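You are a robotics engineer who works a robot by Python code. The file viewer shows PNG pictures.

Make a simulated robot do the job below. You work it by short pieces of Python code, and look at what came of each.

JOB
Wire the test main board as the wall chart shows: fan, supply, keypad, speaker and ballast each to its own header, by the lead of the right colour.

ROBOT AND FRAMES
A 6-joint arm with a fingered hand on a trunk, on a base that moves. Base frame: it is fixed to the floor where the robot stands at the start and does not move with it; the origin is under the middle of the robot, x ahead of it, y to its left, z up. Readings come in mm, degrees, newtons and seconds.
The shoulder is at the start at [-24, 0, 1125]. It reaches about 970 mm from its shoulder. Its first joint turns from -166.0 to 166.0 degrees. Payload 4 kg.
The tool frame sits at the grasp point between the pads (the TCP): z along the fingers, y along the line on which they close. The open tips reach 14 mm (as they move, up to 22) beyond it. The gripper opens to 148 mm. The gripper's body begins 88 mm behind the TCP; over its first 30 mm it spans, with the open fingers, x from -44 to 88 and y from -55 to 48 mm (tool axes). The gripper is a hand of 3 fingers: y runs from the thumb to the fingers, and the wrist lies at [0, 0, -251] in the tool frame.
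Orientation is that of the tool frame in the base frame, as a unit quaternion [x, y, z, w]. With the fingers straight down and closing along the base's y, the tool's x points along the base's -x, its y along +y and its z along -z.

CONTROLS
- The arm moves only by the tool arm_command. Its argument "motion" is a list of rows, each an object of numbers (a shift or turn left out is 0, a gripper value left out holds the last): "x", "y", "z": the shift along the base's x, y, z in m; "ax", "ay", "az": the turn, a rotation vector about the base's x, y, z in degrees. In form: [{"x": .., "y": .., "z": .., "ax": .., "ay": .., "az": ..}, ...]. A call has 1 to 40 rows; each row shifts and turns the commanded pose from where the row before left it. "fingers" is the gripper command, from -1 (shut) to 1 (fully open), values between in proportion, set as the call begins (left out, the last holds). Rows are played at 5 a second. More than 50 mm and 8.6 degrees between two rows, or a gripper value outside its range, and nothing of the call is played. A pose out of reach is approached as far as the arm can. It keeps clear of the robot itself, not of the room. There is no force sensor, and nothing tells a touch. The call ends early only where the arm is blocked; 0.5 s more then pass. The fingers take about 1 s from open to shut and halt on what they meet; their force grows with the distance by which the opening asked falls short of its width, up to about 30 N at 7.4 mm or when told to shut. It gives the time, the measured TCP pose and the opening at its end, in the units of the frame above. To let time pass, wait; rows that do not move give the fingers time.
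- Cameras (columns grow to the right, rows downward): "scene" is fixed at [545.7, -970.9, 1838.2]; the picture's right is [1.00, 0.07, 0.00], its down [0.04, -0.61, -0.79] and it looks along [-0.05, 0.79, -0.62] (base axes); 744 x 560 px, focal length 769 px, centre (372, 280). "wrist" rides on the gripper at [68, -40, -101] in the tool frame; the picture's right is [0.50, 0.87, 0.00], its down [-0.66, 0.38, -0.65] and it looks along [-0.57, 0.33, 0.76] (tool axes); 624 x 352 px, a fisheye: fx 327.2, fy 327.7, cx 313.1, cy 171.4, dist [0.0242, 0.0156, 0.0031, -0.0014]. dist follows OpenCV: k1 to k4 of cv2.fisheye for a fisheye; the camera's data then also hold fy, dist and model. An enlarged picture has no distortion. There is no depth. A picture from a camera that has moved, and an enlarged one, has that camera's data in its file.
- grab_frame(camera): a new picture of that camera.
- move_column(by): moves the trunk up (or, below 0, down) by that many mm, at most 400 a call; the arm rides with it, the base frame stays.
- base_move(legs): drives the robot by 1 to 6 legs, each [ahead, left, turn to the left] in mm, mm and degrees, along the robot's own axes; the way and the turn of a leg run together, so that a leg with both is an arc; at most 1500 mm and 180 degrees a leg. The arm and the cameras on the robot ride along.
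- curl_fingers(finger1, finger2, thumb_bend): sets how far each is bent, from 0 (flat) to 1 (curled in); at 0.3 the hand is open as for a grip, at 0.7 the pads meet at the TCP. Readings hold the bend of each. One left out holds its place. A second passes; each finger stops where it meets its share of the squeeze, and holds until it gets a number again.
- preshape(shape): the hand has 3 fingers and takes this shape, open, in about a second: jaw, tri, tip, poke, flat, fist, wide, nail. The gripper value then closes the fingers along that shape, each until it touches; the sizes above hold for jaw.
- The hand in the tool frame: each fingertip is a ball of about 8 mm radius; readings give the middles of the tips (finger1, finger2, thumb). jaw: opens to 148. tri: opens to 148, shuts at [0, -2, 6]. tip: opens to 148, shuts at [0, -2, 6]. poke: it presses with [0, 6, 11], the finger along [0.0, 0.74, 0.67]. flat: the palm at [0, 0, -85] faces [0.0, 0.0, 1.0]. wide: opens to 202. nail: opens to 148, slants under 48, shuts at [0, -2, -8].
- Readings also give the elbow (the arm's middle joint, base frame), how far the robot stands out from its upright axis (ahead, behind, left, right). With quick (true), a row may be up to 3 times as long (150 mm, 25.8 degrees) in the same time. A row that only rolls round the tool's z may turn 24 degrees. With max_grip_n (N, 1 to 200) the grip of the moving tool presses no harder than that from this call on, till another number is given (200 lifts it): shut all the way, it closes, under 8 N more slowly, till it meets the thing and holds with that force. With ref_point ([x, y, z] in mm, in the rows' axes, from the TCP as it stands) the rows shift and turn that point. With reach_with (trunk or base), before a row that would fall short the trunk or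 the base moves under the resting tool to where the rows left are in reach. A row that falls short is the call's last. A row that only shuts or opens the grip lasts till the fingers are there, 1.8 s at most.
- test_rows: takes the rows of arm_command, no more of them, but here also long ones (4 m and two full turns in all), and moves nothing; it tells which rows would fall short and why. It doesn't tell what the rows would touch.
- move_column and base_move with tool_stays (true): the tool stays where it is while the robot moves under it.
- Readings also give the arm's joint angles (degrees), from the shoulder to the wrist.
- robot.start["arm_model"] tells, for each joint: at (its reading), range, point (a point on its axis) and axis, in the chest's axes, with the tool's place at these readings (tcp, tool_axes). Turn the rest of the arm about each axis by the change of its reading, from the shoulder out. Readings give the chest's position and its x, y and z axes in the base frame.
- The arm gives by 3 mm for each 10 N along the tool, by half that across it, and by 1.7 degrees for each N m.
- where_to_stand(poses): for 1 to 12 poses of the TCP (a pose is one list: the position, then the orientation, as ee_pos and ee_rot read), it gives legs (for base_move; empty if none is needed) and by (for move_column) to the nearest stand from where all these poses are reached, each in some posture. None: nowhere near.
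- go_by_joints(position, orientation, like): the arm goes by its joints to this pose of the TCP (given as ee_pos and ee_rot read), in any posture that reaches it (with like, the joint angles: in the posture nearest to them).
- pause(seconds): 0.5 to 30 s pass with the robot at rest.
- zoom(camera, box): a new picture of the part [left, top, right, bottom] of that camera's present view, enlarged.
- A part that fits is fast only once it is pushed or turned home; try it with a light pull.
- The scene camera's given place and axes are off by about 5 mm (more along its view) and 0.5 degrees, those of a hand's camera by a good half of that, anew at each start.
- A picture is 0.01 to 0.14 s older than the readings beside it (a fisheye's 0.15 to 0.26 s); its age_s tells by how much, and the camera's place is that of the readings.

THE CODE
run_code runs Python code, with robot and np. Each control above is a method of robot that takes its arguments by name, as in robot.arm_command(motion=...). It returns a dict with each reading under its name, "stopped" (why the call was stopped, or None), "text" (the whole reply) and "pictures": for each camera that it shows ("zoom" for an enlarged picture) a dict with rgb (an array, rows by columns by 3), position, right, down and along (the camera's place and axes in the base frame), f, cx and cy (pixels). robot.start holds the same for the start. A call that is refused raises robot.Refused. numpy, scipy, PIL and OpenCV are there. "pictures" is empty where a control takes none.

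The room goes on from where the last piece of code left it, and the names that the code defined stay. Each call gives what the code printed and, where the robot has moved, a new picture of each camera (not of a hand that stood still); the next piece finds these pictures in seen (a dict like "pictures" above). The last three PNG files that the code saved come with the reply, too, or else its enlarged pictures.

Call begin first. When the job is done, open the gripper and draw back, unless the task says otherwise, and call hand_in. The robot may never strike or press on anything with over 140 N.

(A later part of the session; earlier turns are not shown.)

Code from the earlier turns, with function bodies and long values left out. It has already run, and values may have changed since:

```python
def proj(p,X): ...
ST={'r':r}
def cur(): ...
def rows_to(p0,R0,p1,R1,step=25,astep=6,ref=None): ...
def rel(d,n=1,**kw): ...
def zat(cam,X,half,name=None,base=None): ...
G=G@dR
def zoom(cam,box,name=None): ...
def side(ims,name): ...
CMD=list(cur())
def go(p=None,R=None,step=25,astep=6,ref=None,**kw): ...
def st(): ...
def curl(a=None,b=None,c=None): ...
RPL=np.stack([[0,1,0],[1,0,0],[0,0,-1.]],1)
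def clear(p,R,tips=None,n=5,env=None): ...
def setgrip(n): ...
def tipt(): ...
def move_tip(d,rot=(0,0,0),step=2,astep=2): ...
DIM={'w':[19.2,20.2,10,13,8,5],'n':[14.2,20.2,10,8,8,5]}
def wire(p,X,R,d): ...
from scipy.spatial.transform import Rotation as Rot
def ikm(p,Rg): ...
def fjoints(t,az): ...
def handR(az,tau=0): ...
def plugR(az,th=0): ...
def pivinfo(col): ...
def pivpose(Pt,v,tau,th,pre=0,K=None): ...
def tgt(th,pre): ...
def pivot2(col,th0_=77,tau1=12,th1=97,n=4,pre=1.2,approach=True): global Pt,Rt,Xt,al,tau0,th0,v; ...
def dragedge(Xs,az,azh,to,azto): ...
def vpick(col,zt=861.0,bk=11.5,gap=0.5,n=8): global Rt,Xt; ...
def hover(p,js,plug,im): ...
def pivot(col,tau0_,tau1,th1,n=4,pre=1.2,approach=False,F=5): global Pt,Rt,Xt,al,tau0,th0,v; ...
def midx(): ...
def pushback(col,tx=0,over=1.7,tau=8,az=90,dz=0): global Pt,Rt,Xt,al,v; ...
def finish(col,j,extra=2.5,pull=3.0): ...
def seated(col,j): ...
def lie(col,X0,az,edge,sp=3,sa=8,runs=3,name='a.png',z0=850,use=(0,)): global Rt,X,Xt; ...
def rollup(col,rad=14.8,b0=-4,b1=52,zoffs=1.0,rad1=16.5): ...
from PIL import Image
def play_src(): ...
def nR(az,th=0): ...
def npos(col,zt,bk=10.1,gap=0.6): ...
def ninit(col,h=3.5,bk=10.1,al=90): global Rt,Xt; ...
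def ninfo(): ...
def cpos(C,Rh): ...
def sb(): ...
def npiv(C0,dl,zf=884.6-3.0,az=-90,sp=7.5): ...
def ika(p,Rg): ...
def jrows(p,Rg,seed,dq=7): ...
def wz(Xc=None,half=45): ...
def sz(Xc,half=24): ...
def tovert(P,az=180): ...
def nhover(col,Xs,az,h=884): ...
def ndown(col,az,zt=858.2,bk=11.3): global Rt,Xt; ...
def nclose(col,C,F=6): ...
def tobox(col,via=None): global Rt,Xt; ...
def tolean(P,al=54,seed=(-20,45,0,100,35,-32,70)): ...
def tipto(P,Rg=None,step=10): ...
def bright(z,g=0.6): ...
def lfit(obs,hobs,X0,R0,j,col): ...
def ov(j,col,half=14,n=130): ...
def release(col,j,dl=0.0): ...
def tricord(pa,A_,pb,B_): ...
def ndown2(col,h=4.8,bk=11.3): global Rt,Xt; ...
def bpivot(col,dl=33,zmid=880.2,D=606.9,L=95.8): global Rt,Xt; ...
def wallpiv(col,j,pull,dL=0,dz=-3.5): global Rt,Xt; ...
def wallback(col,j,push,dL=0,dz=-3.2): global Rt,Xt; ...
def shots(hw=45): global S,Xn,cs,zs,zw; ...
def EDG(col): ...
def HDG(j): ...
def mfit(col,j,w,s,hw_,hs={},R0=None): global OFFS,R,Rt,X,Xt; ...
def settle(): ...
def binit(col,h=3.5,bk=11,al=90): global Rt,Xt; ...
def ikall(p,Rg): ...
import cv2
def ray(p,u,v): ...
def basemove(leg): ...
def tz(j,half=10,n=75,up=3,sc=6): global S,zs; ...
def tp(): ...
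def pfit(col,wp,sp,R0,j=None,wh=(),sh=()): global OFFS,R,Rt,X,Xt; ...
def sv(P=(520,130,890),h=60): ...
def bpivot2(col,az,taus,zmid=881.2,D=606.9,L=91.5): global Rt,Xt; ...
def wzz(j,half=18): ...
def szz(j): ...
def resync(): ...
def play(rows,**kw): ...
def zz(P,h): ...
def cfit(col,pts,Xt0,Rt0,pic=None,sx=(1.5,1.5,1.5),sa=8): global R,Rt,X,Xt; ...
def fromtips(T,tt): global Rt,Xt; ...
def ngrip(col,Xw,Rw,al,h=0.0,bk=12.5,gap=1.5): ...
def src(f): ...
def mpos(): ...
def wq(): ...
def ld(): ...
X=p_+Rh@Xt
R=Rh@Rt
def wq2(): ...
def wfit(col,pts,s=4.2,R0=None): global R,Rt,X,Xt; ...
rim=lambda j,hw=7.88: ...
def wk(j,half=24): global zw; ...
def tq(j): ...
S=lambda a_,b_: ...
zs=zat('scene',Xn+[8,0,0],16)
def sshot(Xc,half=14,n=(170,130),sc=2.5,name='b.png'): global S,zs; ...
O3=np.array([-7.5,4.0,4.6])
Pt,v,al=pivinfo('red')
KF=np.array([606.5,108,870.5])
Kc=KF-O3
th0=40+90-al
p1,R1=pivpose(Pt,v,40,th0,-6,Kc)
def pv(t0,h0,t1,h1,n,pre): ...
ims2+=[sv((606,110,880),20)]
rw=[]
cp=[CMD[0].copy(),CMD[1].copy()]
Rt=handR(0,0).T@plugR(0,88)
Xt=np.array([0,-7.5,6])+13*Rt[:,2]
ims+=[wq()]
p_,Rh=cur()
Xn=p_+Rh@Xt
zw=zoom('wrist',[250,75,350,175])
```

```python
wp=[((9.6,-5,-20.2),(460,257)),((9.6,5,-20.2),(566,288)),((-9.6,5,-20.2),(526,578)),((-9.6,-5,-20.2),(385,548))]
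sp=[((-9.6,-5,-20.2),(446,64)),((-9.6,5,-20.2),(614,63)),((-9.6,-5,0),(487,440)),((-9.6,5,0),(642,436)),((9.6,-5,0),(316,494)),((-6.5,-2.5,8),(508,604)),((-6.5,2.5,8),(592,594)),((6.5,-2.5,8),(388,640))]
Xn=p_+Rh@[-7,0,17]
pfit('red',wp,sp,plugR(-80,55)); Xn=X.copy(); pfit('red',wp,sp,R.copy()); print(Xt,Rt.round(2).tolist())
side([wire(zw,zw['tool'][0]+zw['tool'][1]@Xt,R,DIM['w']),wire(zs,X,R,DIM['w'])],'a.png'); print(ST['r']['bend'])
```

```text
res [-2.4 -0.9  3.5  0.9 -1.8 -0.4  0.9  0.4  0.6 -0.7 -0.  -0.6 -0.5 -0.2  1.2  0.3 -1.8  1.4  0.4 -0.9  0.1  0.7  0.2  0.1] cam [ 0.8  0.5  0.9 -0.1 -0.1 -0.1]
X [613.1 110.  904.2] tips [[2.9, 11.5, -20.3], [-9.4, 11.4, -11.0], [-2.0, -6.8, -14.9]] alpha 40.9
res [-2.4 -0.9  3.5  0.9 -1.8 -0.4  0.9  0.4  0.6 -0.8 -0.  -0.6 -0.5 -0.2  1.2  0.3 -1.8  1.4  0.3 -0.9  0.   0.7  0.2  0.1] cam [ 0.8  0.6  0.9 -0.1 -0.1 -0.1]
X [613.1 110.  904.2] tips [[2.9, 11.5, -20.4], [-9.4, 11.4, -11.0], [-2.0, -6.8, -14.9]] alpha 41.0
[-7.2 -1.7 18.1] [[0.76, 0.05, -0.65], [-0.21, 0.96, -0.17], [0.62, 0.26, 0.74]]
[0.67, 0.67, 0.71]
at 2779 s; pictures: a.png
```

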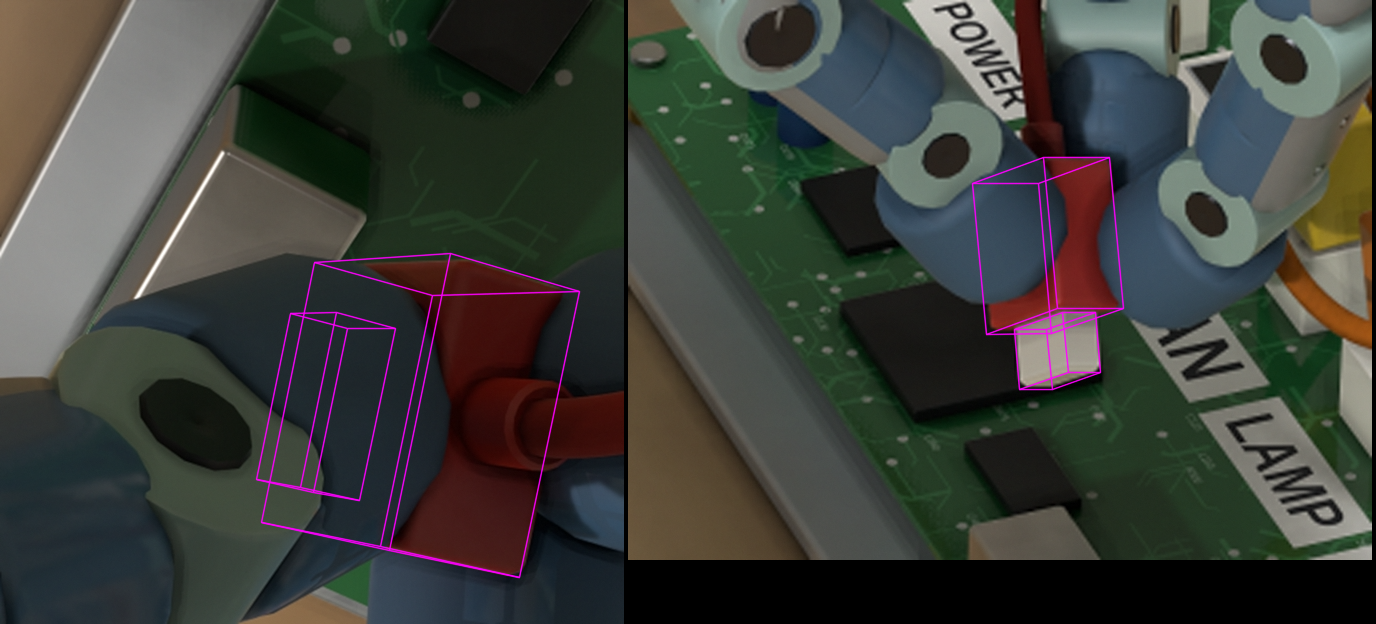

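```python
Xt=(X-p_)@Rh; O3=np.array([-6.5,3.0,5.6]); Pt,v,al=pivinfo('red'); print(Pt,v,al)
KF=np.array([610.5,108,870.5]); Kc=KF-O3
setgrip(12); th0=22+90-al
p1,R1=pivpose(Pt,v,22,th0,-6,Kc); go(p1+[0,0,16],R1,step=8,astep=5); go(p1,R1,step=4); go(*pivpose(Pt,v,22,th0,-1.0,Kc),step=2); settle(); ld(); ims=[wq()]; ims2=[sv((606,110,880),20)]
rw=[]; cp=[CMD[0].copy(),CMD[1].copy()]; pv(22,th0,-3,91,7,2.2); play(rw); settle(); ld(); ims+=[wq()]; ims2+=[sv((606,110,880),20)]
side(ims,'a.png'); side(ims2,'b.png')
```

```text
[1.  1.5 5.8] [-4.3  0.  21.5] 40.99648362194098
[-6.3  3.8  5.6] [[623.3, 128.0, 889.4], [624.5, 113.9, 885.9], [605.8, 119.0, 891.4]] [[7.5, 14.0, 8.7], [-6.9, 15.1, 6.7], [0.0, -3.5, 3.3]]
[-7.7  3.6  5.5] [[622.9, 124.8, 886.8], [617.2, 104.4, 891.2], [609.7, 110.1, 898.2]] [[15.5, 15.2, 10.4], [-5.0, 9.3, 7.0], [0.4, 1.9, -0.3]]
at 2786 s; pictures: scene, wrist, a.png, b.png
```

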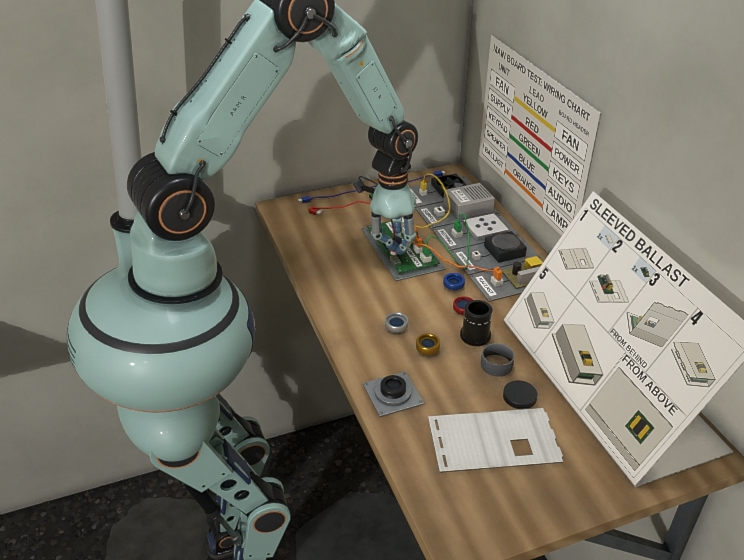

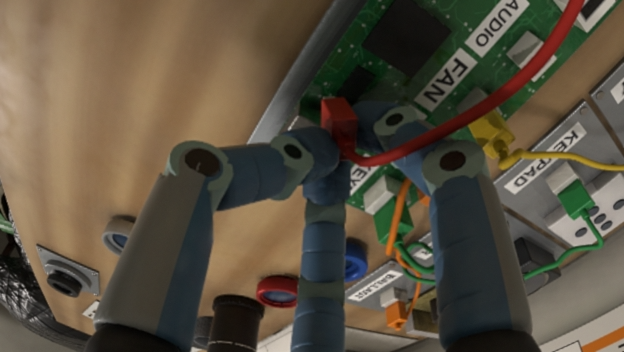

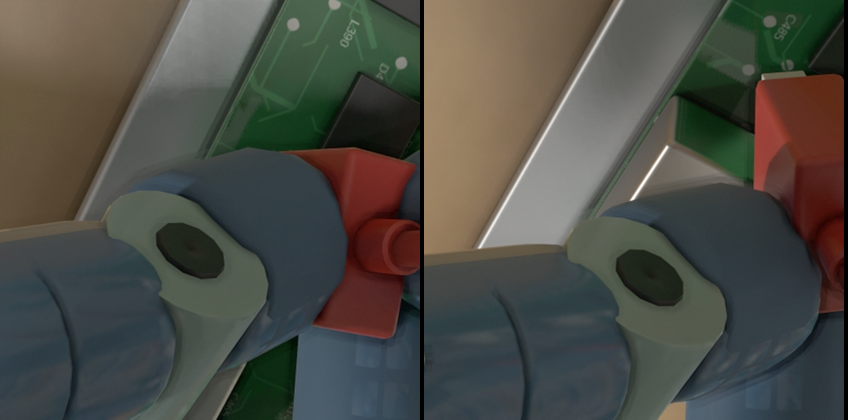

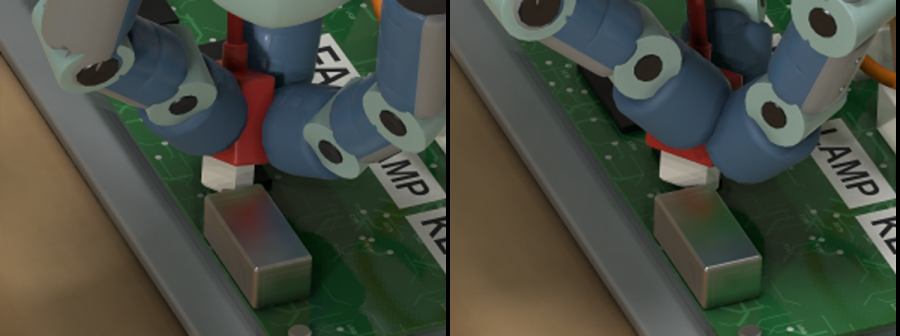

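```python
rel([0,4,1],2); rel([0,0,16],3); settle(); ld(); print(ST['r']['bend'])
p_,Rh=cur(); Xn=p_+Rh@[6,6,17]
zw=zoom('wrist',[290,80,390,180]); Image.fromarray(bright(zw,0.7)).save('a.png'); sshot(Xn+[0,0,6],n=(130,150))
```

```text
[-6.3  3.4  5. ] [[624.4, 128.5, 903.3], [618.6, 108.2, 907.7], [611.1, 113.9, 914.7]] [[15.5, 15.2, 10.4], [-5.0, 9.3, 7.0], [0.4, 1.9, -0.3]]
[0.62, 0.68, 0.76]
at 2788 s; pictures: scene, wrist, a.png, b.png
```

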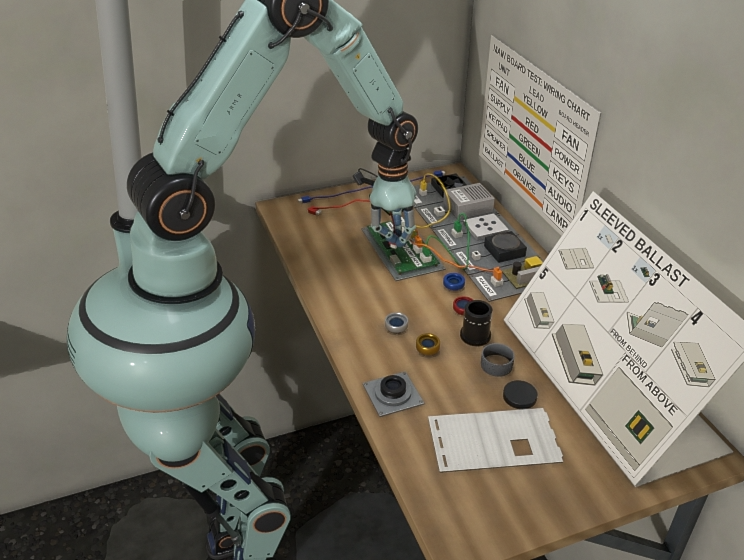

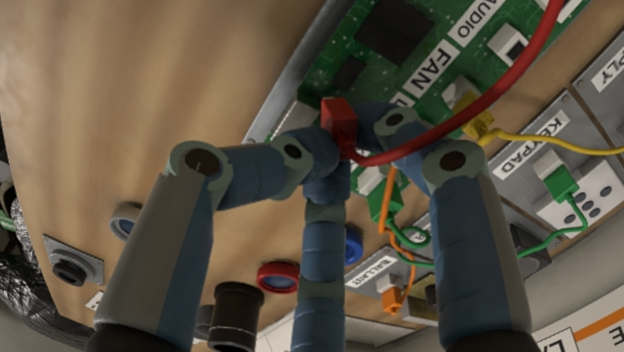

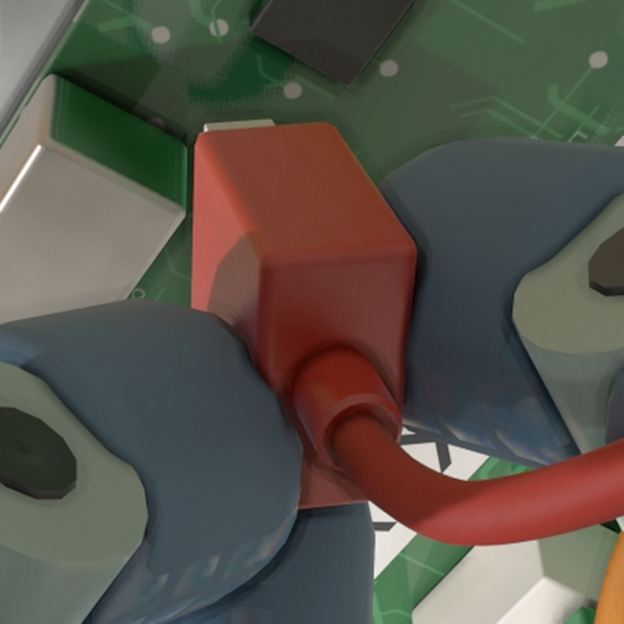

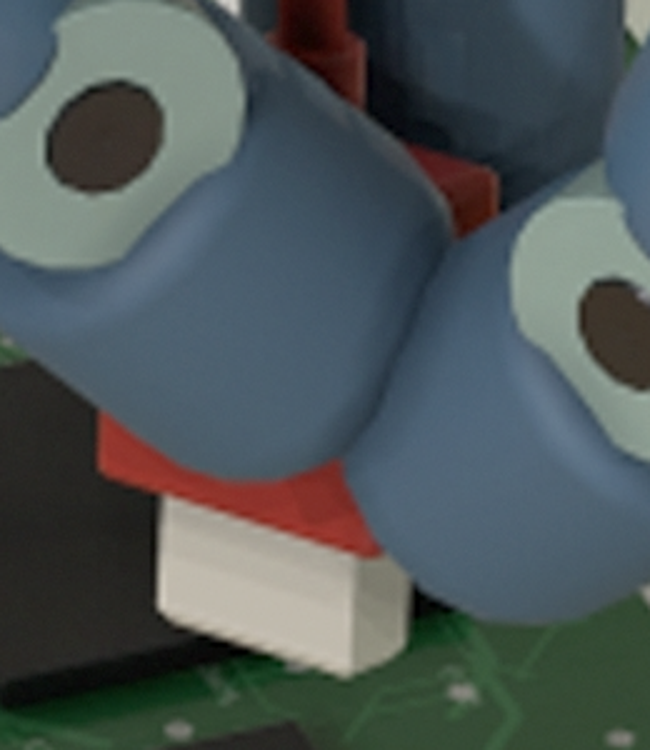

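```python
wp=[((9.6,-5,-20.2),(258,257)),((9.6,5,-20.2),(419,245)),((9.6,-5,0),(193,131)),((9.6,5,0),(333,121)),((6.5,-2.5,8),(203,123)),((6.5,2.5,8),(271,118))]
sp=[((9.6,-5,0),(97,473)),((-9.6,-5,0),(381,561)),((6.5,-2.5,8),(158,614)),((-6.5,-2.5,8),(350,684)),((-6.5,2.5,8),(408,652)),((-9.6,5,-20.2),(501,167))]
R0=Rot.from_rotvec([0,0,np.radians(30)]).as_matrix()@plugR(-90,85)
pfit('red',wp,sp,R0); Xn=X.copy(); pfit('red',wp,sp,R.copy()); print(Xt,Rt.round(2).tolist())
side([wire(zw,zw['tool'][0]+zw['tool'][1]@Xt,R,DIM['w']),wire(zs,X,R,DIM['w'])],'a.png')
for j in (6,0):
    Rg=RPL@Rt.T; p=G[j]+[0,0,3]-Rg@Xt; print(j,Rg.round(2).tolist(),clear(p,Rg,n=5),ikm(p,Rg))
```

```text
res [ 0.1  0.4 -0.1  0.5 -0.1 -0.8  0.3 -0.5  0.1  0.1 -0.2  0.4 -1.1  0.5 -1.   0.8  0.4  0.7  0.4 -0.9  0.3  0.4  0.9 -1.4] cam [ 0.7  0.2  0.6 -0.1 -0.  -0. ]
X [613.8 119.6 895. ] tips [[1.0, 12.1, -12.5], [-14.2, -3.2, -11.8], [-6.6, -8.4, -19.0]] alpha 9.7
res [ 0.1  0.4 -0.1  0.5 -0.1 -0.8  0.3 -0.5  0.1  0.1 -0.2  0.4 -1.1  0.5 -1.   0.8  0.4  0.7  0.4 -0.9  0.3  0.4  0.9 -1.3] cam [ 0.7  0.3  0.5 -0.1 -0.  -0. ]
X [613.8 119.7 894.9] tips [[1.0, 12.1, -12.5], [-14.2, -3.2, -11.8], [-6.6, -8.4, -19.0]] alpha 9.7
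[ 6.9  3.8 20.4] [[0.87, 0.47, -0.17], [-0.49, 0.86, -0.11], [0.09, 0.18, 0.98]]
6 [[0.47, 0.86, 0.18], [0.87, -0.49, 0.09], [0.17, 0.11, -0.98]] [('f1.0', 'supply', 3.8), ('f1.1', 'supply', 4.8), ('f2.0', 'ssupply', 6.7), ('f1.0', 'ssupply', 7.2), ('f3.0', 'ssupply', 13.3)] [[-18.0, 46.0, 0.0, 85.0, 1.0, 32.0, 46.0]]
0 [[0.47, 0.86, 0.18], [0.87, -0.49, 0.09], [0.17, 0.11, -0.98]] [('f2.0', 'h0', 6.8), ('f1.0', 'h0', 7.3), ('f2.0', 'h1', 10.7), ('f3.0', 'h0', 13.4), ('f2.1', 'h1', 15.3)] [[-19.0, 33.0, 0.0, 111.0, -0.0, 19.0, 48.0]]
at 2788 s; pictures: a.png
```

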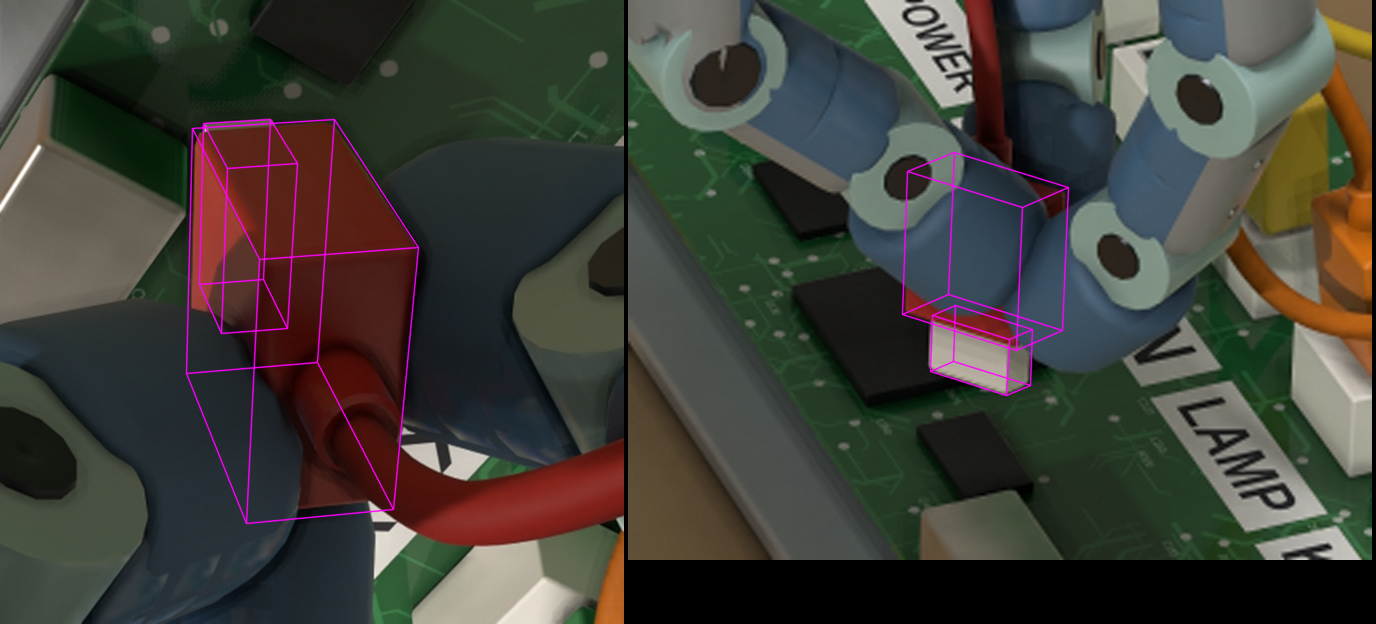

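```python
Xt=(X-p_)@Rh; Rg=RPL@Rt.T
rel([0,0,45],3); tipto([650,200,960],Rg,step=15); tipto(G[6]+[-25,5,75],Rg,step=15); settle(); ims=[sv((690,290,900),60)]
tipto(G[6]+[-8,6,40],Rg,step=10); settle(); ims+=[sv(G[6]+[0,0,30],32)]; st()
side(ims,'a.png')
```

```text
t 2796.0 p [762.8 250.1 932.8] -cmd [-7.4  2.8  5.1] [-0.2 -0.5  0.5] q [-19.1, 40.5, 0.0, 87.3, -0.6, 34.9, 47.1] tips [[15.5, 15.2, 10.4], [-5.0, 9.3, 7.0], [0.4, 1.9, -0.3]] [0.62, 0.68, 0.76]
at 2796 s; pictures: scene, wrist, a.png
```

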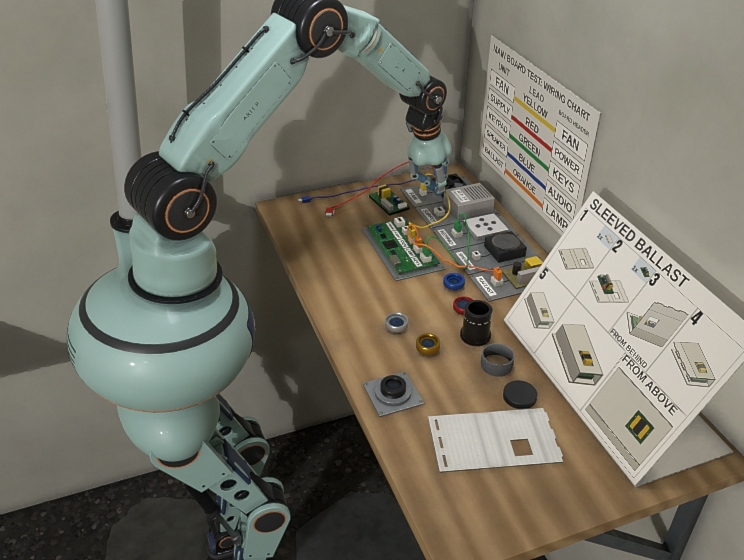

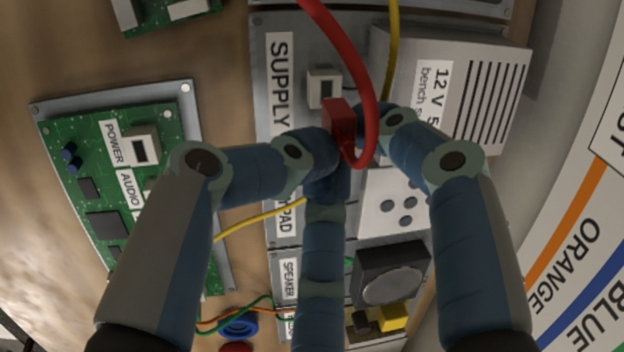

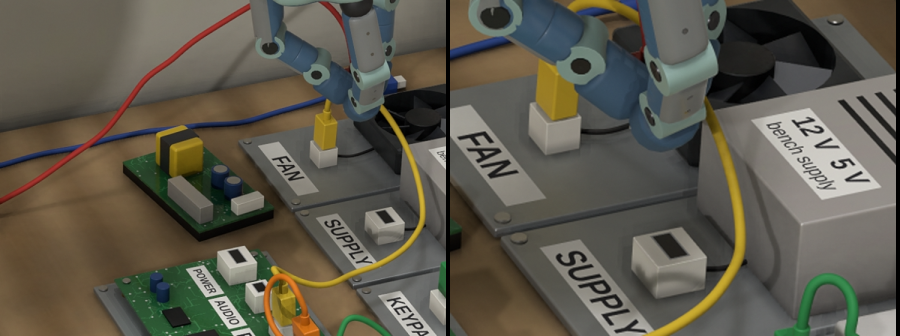

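```python
O3=np.array([-6.8,3.0,5.1])
def tip2(P,Rg=None,step=6): go(np.array(P,float)-O3,CMD[1] if Rg is None else Rg,ref=tipt(),step=step,astep=4)
tip2(G[6]+[-6,4,18]); tip2(G[6]+[0,0,8],step=4); settle(); ld()
p_,Rh=cur(); Xn=p_+Rh@Xt; R=Rh@Rt; print(Xn-G[6])
zw=zat('wrist',G[6]+[0,0,12],42); Image.fromarray(bright(zw,0.8)).save('a.png'); sshot(G[6]+[0,0,10],n=(130,150)); Image.fromarray(sv(G[6]+[-20,0,20],45)).save('c.png')
```

```text
[-8.4  3.2  6.1] [[792.8, 250.9, 896.2], [777.6, 235.6, 895.4], [772.3, 243.2, 902.5]] [[15.5, 15.2, 10.4], [-5.0, 9.3, 7.0], [0.4, 1.9, -0.3]]
[-1.5  0.2 17.1]
at 2799 s; pictures: scene, wrist, a.png, b.png, c.png
```

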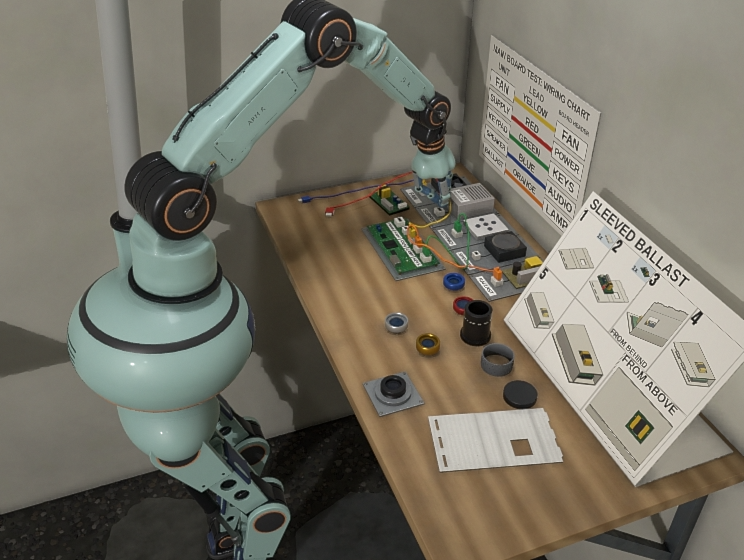

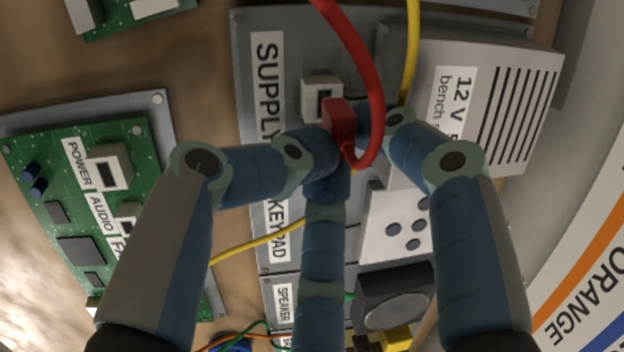

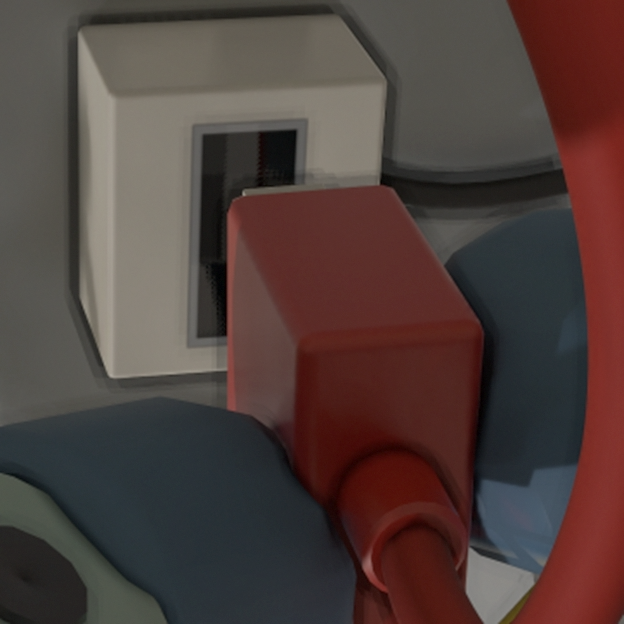

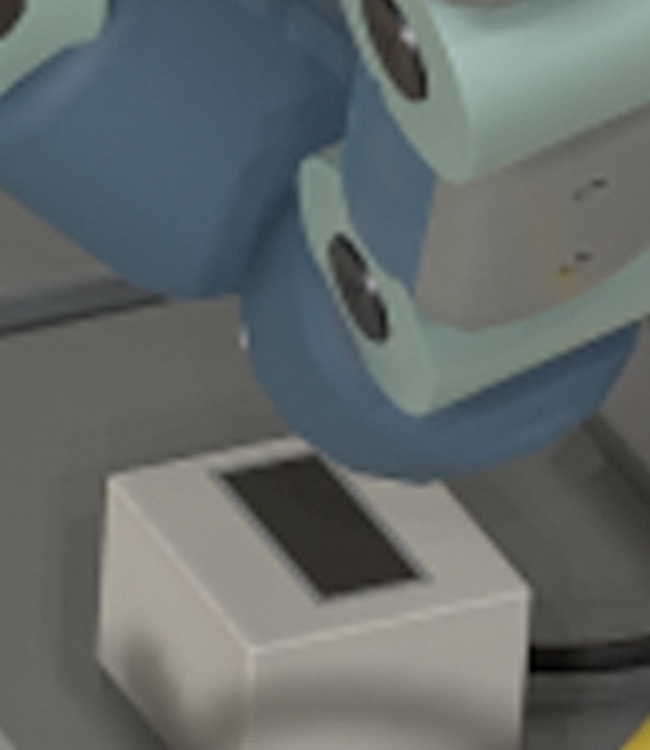

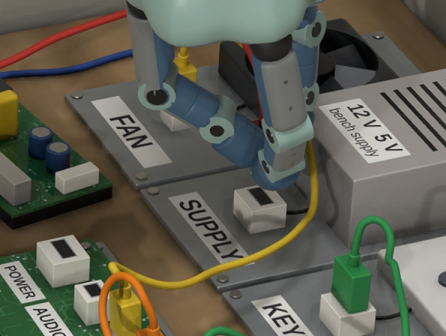

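```python
wp=[((9.6,-5,-20.2),(297,338)),((9.6,5,-20.2),(486,324)),((9.6,-5,0),(226,200)),((9.6,5,0),(394,184)),((6.5,-2.5,8),(242,190)),((6.5,2.5,8),(325,184))]
sp=[((6.5,-2.5,7.5),(239,346))]
A_=np.array
wh=[(A_([-3.85,7.88,0]),(192,123)),(A_([3.85,7.88,0]),(308,117)),(A_([-3.85,-7.88,0]),(186,348))]
sh=[(A_([-3.85,7.88,0]),(208,473)),(A_([-3.85,-7.88,0]),(316,606)),(A_([3.85,-7.88,0]),(433,578))]
Xt0,Rt0=Xt.copy(),Rt.copy(); pfit('red',wp,sp,R.copy(),6,wh,sh); print(Xt,Xt0)
```

```text
res [-0.3  0.5  0.3  0.  -0.2 -1.2  0.1 -0.6  0.1  0.5 -0.6  0.5  0.7 -0.2  0.   0.2  0.4  0.1  0.1 -0.2 -1.4 -0.8 -0.   0.   0.7  0.7] cam [ 1.1 -0.2  0.6 -0.1  0.1  0.1]
X [783.  249.8 884.6] tips [[0.1, 12.1, -11.6], [-14.7, -3.6, -10.8], [-7.1, -8.4, -18.3]] alpha 10.4
err (array([0.4, 0.3, 8.7]), array([-1.8, -1.8,  1.9]))
[ 7.3  4.  19.8] [ 7.2  4.5 19.1]
at 2799 s; pictures: none, as the robot has not moved
```

```python
def wk2(j,half=20,up=3):
    z=zat('wrist',G[j]+[0,2,up],half); return np.array(Image.fromarray(bright(z,0.8)).resize((480,480)))
move_tip([-0.4,-0.3,-6.7],rot=(1.5,1.5,-1.5)); settle(); ld(); side([wk2(6),tq(6)],'a.png')
```

```text
[-7.2  3.2  5.7] [[794.1, 249.8, 888.8], [778.6, 234.9, 887.9], [773.6, 242.4, 895.4]] [[15.5, 15.2, 10.4], [-5.0, 9.3, 7.0], [0.4, 1.9, -0.3]]
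at 2801 s; pictures: scene, wrist, a.png
```

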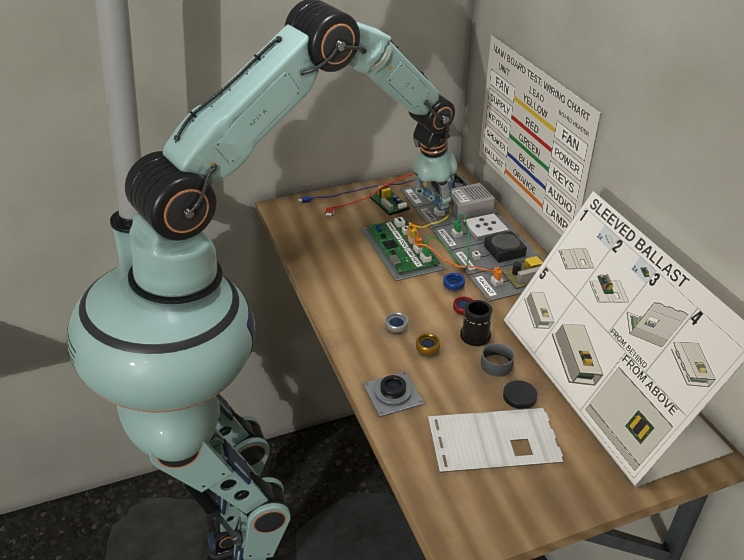

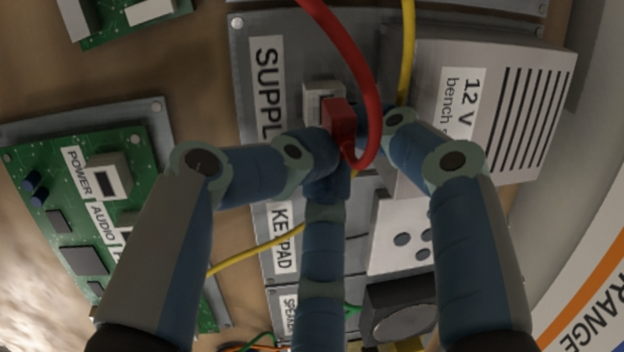

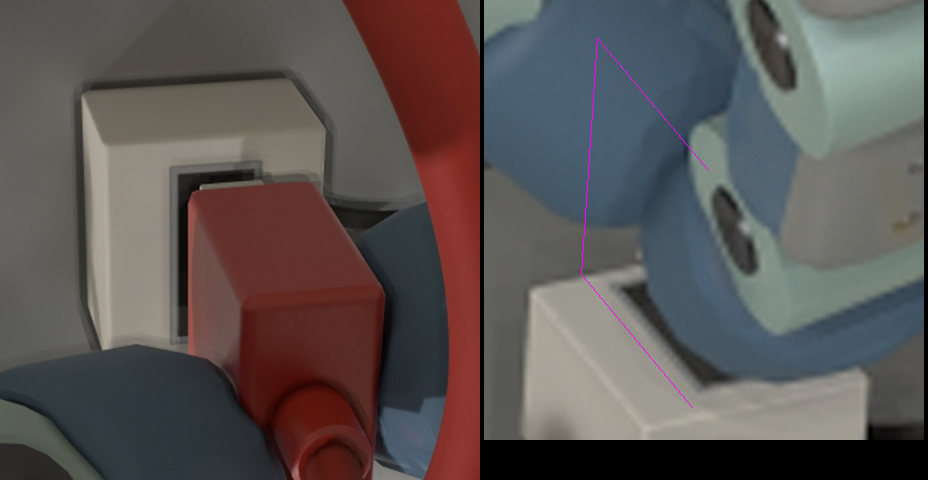

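```python
move_tip([-0.9,-0.4,-0.5]); move_tip([0,0,-1.2]); settle(); ld(); ims=[wk2(6)]
move_tip([0,0,-1.5]); settle(); ld(); ims+=[wk2(6)]
side(ims+[tq(6)],'a.png')
```

```text
[-5.4  2.8  5.2] [[795.1, 249.1, 886.6], [779.5, 234.1, 885.7], [775.7, 240.8, 893.1]] [[15.5, 15.2, 10.4], [-5.0, 9.3, 7.0], [0.2, 3.3, -0.1]]
[-5.5  4.   4.8] [[795.0, 250.2, 884.8], [779.4, 235.3, 883.8], [775.6, 241.9, 891.2]] [[15.5, 15.2, 10.4], [-5.0, 9.3, 7.0], [0.2, 3.3, -0.1]]
at 2803 s; pictures: scene, wrist, a.png
```

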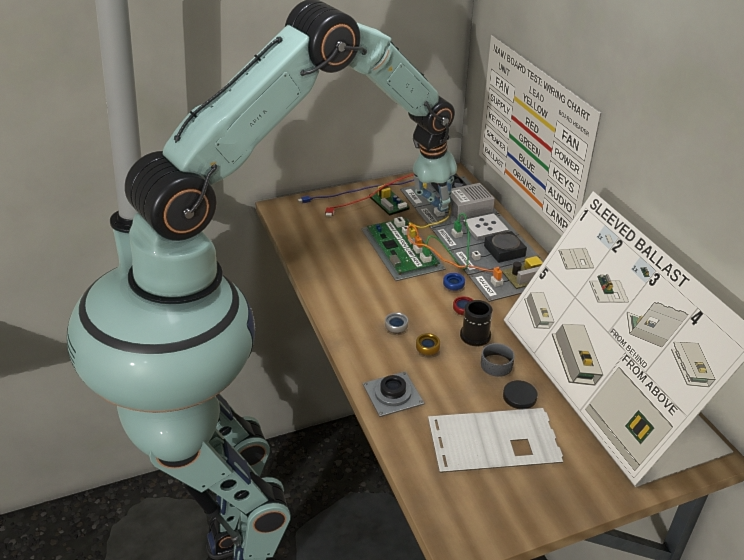

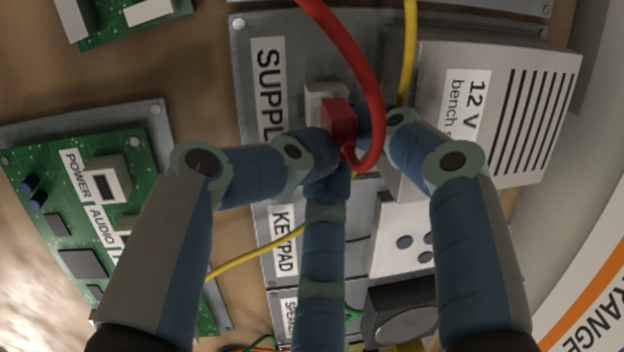

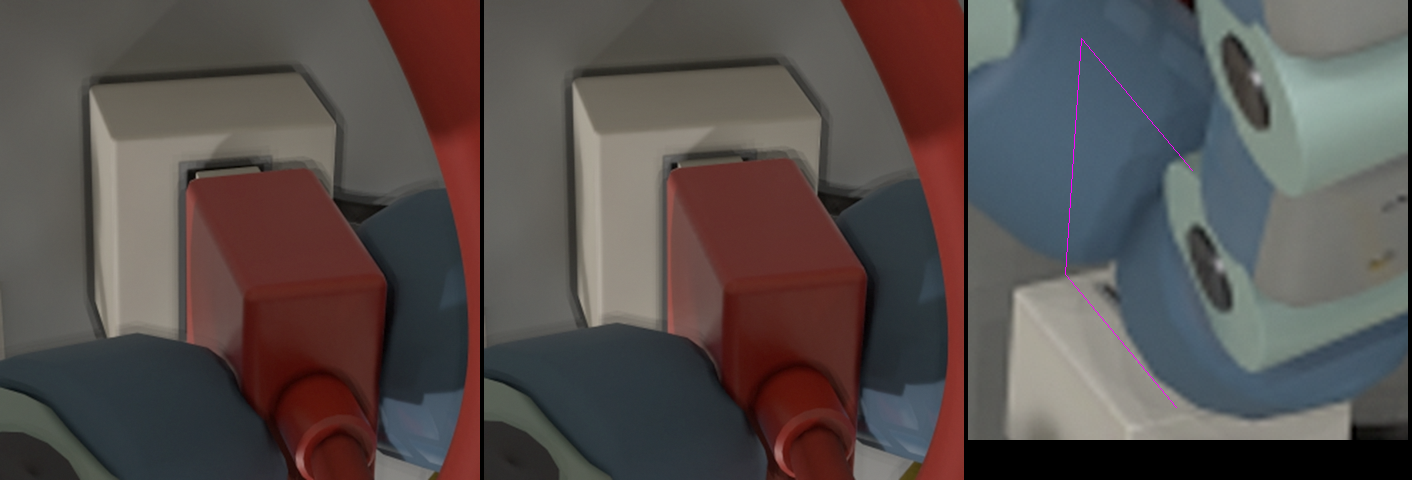

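```python
ims=[]
for i in range(3):
    move_tip([0,-0.3 if i==0 else 0,-1.5]); settle(); ld(); ims+=[wk2(6)]
side(ims,'a.png')
```

```text
[-6.3  3.2  5.9] [[794.3, 247.0, 884.5], [778.6, 234.2, 883.4], [774.8, 240.9, 890.8]] [[13.7, 16.4, 10.0], [-5.0, 9.3, 7.0], [0.2, 3.3, -0.1]]
[-6.5  3.7  7.6] [[794.0, 247.4, 884.8], [779.5, 233.1, 883.9], [774.5, 241.3, 891.0]] [[13.7, 16.4, 10.0], [-5.7, 11.1, 6.8], [0.2, 3.3, -0.1]]
[-6.5  3.7  9.1] [[794.0, 247.4, 884.8], [779.5, 233.1, 883.9], [774.5, 241.3, 891.0]] [[13.7, 16.4, 10.0], [-5.7, 11.1, 6.8], [0.2, 3.3, -0.1]]
at 2806 s; pictures: scene, wrist, a.png
```

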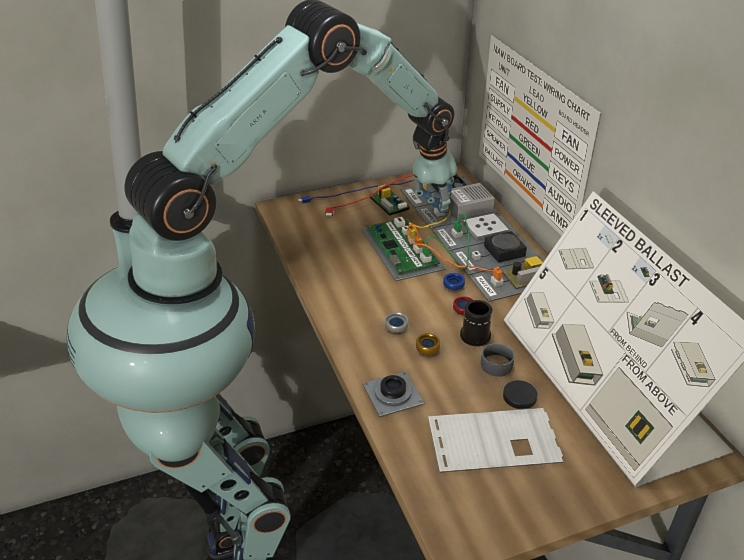

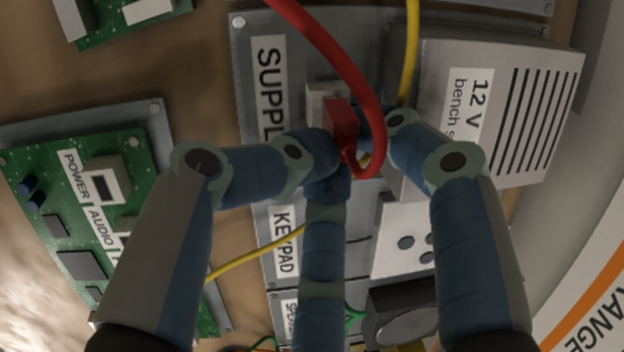

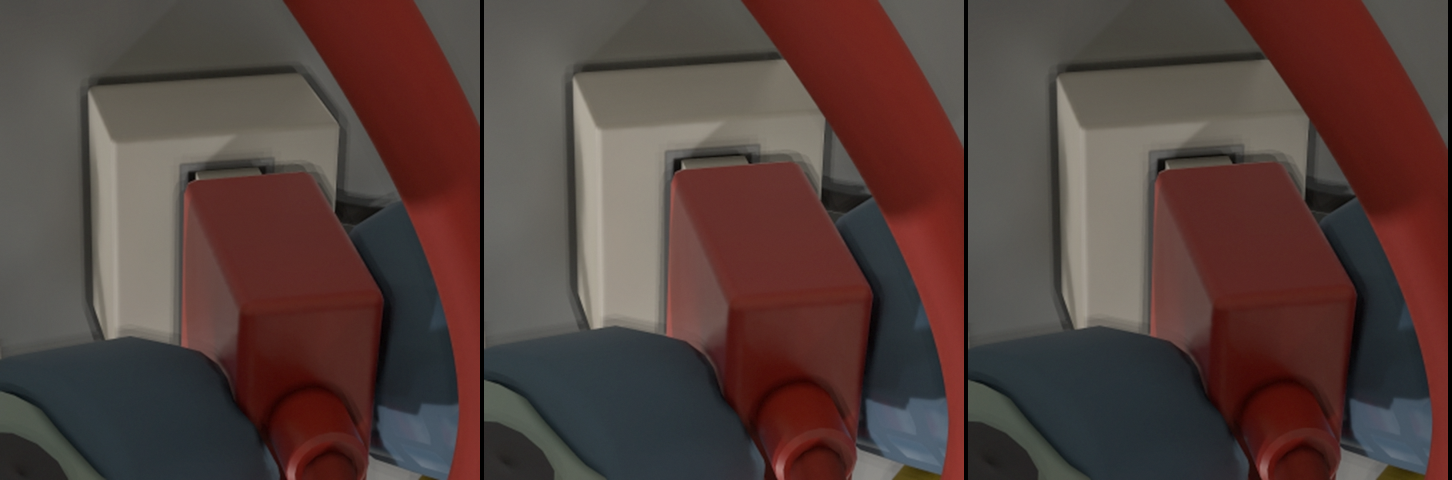

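```python
p_,Rh=cur(); print(clear(p_,Rh,n=5)); print([(p_+Rh@j_).round() for j_ in fjoints(ST['r']['fingertips'][0],30)])
z1=zoom('wrist',[340,60,460,180]); z2=zat('scene',G[6]+[15,0,20],24)
sb_=np.array([[813,213,889],[813,287,889],[902,287,889],[902,213,889]])
ims=[]
for z_ in (z1,z2):
    I=np.ascontiguousarray(bright(z_,0.8)); cv2.polylines(I,[proj(z_,sb_).round().astype(np.int32)],True,(255,0,255),1); ims.append(I)
side(ims,'a.png')
move_tip([0,0,3]); settle(); ld()
```

```text
[('f1.0', 'supply', 5.0), ('f1.1', 'supply', 6.0), ('f1.0', 'ssupply', 8.4), ('f2.0', 'ssupply', 8.5), ('f3.0', 'ssupply', 14.5)]
[array([794., 247., 885.]), array([805., 254., 904.]), array([808., 263., 942.]), array([789., 251., 981.])]
[-6.4  3.2  5.7] [[794.1, 246.9, 884.3], [778.5, 233.0, 882.9], [774.6, 240.8, 890.6]] [[13.7, 16.4, 10.0], [-6.0, 9.9, 7.2], [0.2, 3.3, -0.1]]
at 2808 s; pictures: scene, wrist, a.png
```

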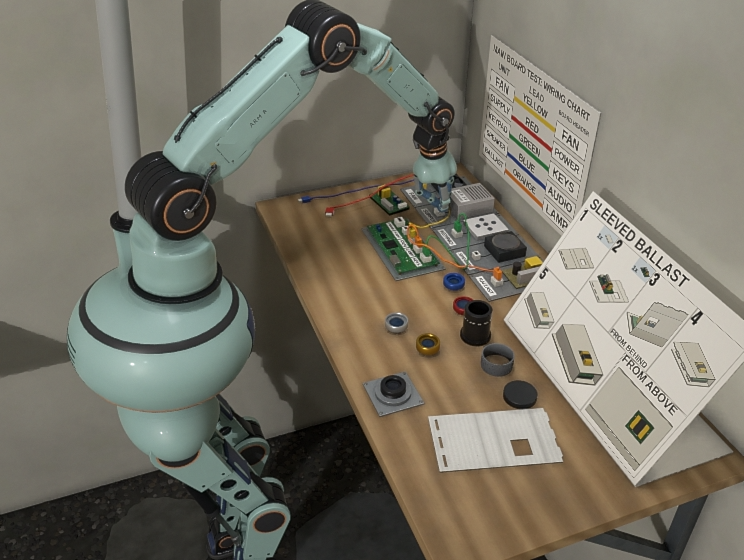

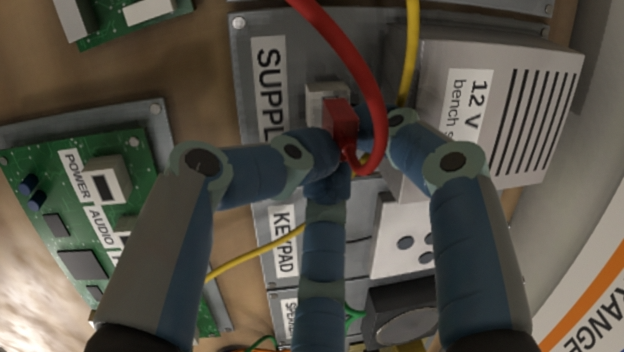

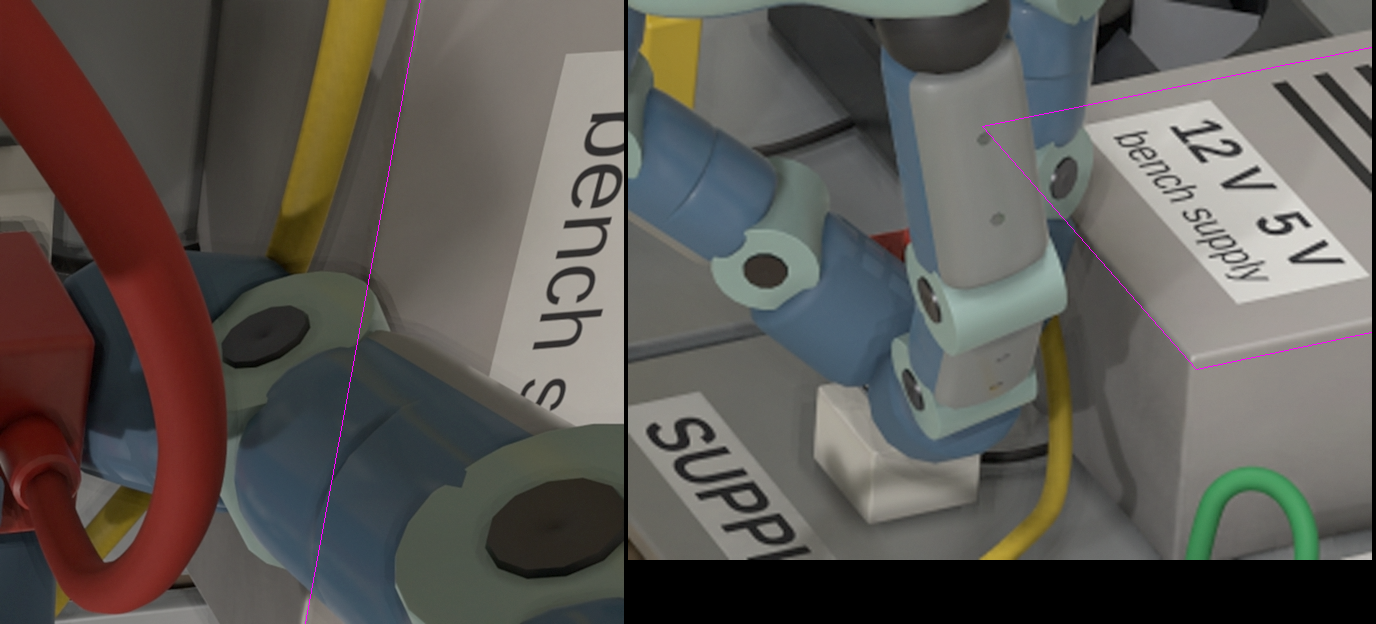

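```python
ims=[wk2(6)]
move_tip([0,0.6,0],rot=(-3,0,0)); settle(); ld(); ims+=[wk2(6)]
setgrip(18); settle(); ld(); ims+=[wk2(6)]
side(ims,'a.png')
```

```text
[-6.8  3.2  6.2] [[793.7, 248.6, 884.8], [778.1, 234.7, 884.2], [774.2, 242.8, 891.5]] [[13.7, 16.4, 10.0], [-6.0, 9.9, 7.2], [0.2, 3.3, -0.1]]
[-6.8  3.2  6.2] [[793.7, 248.6, 884.8], [778.1, 234.7, 884.2], [774.2, 242.8, 891.5]] [[13.7, 16.4, 10.0], [-6.0, 9.9, 7.2], [0.2, 3.3, -0.1]]
at 2810 s; pictures: scene, wrist, a.png
```

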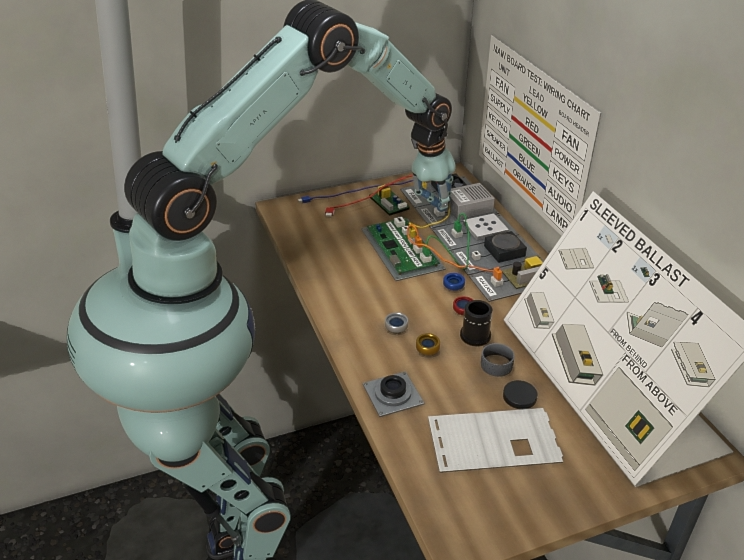

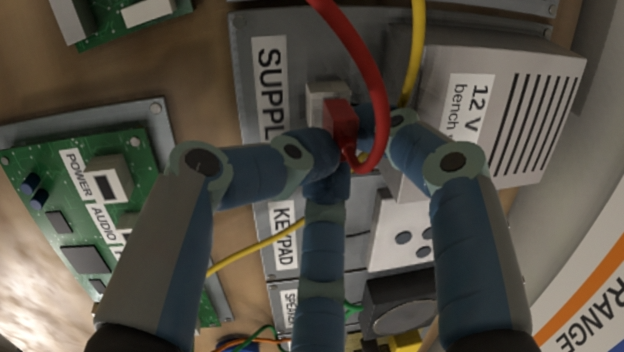

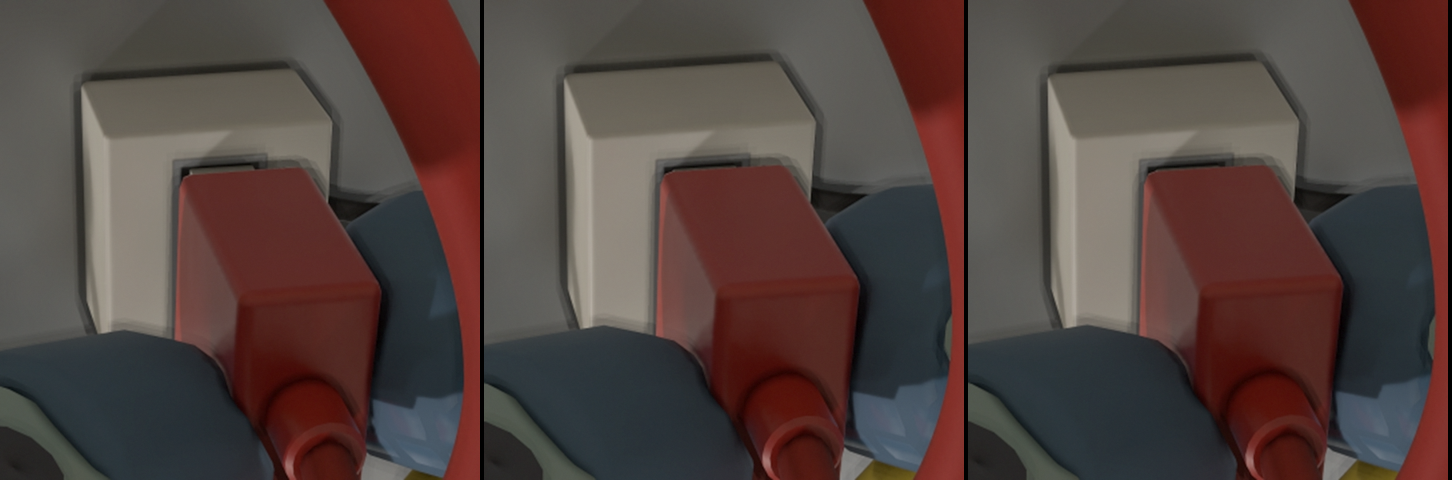

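```python
ims=[]
for i in range(3):
    move_tip([0,0.3,-1.6]); settle(); ld(); ims+=[wk2(6)]
side(ims,'a.png')
```

```text
[-5.3  2.6  6.2] [[795.2, 248.3, 883.3], [779.6, 234.4, 882.6], [775.8, 242.6, 889.9]] [[13.7, 16.4, 10.0], [-6.0, 9.9, 7.2], [0.2, 3.3, -0.1]]
[-7.2  2.1  6.7] [[793.4, 248.1, 882.2], [777.7, 234.2, 881.5], [773.9, 242.3, 888.8]] [[13.7, 16.4, 10.0], [-6.0, 9.9, 7.2], [0.2, 3.3, -0.1]]
[-7.   2.4  6.3] [[793.6, 248.7, 880.2], [777.5, 235.1, 880.6], [774.1, 243.0, 886.8]] [[13.7, 16.4, 10.0], [-5.8, 9.5, 6.0], [0.2, 3.3, -0.1]]
at 2814 s; pictures: scene, wrist, a.png
```

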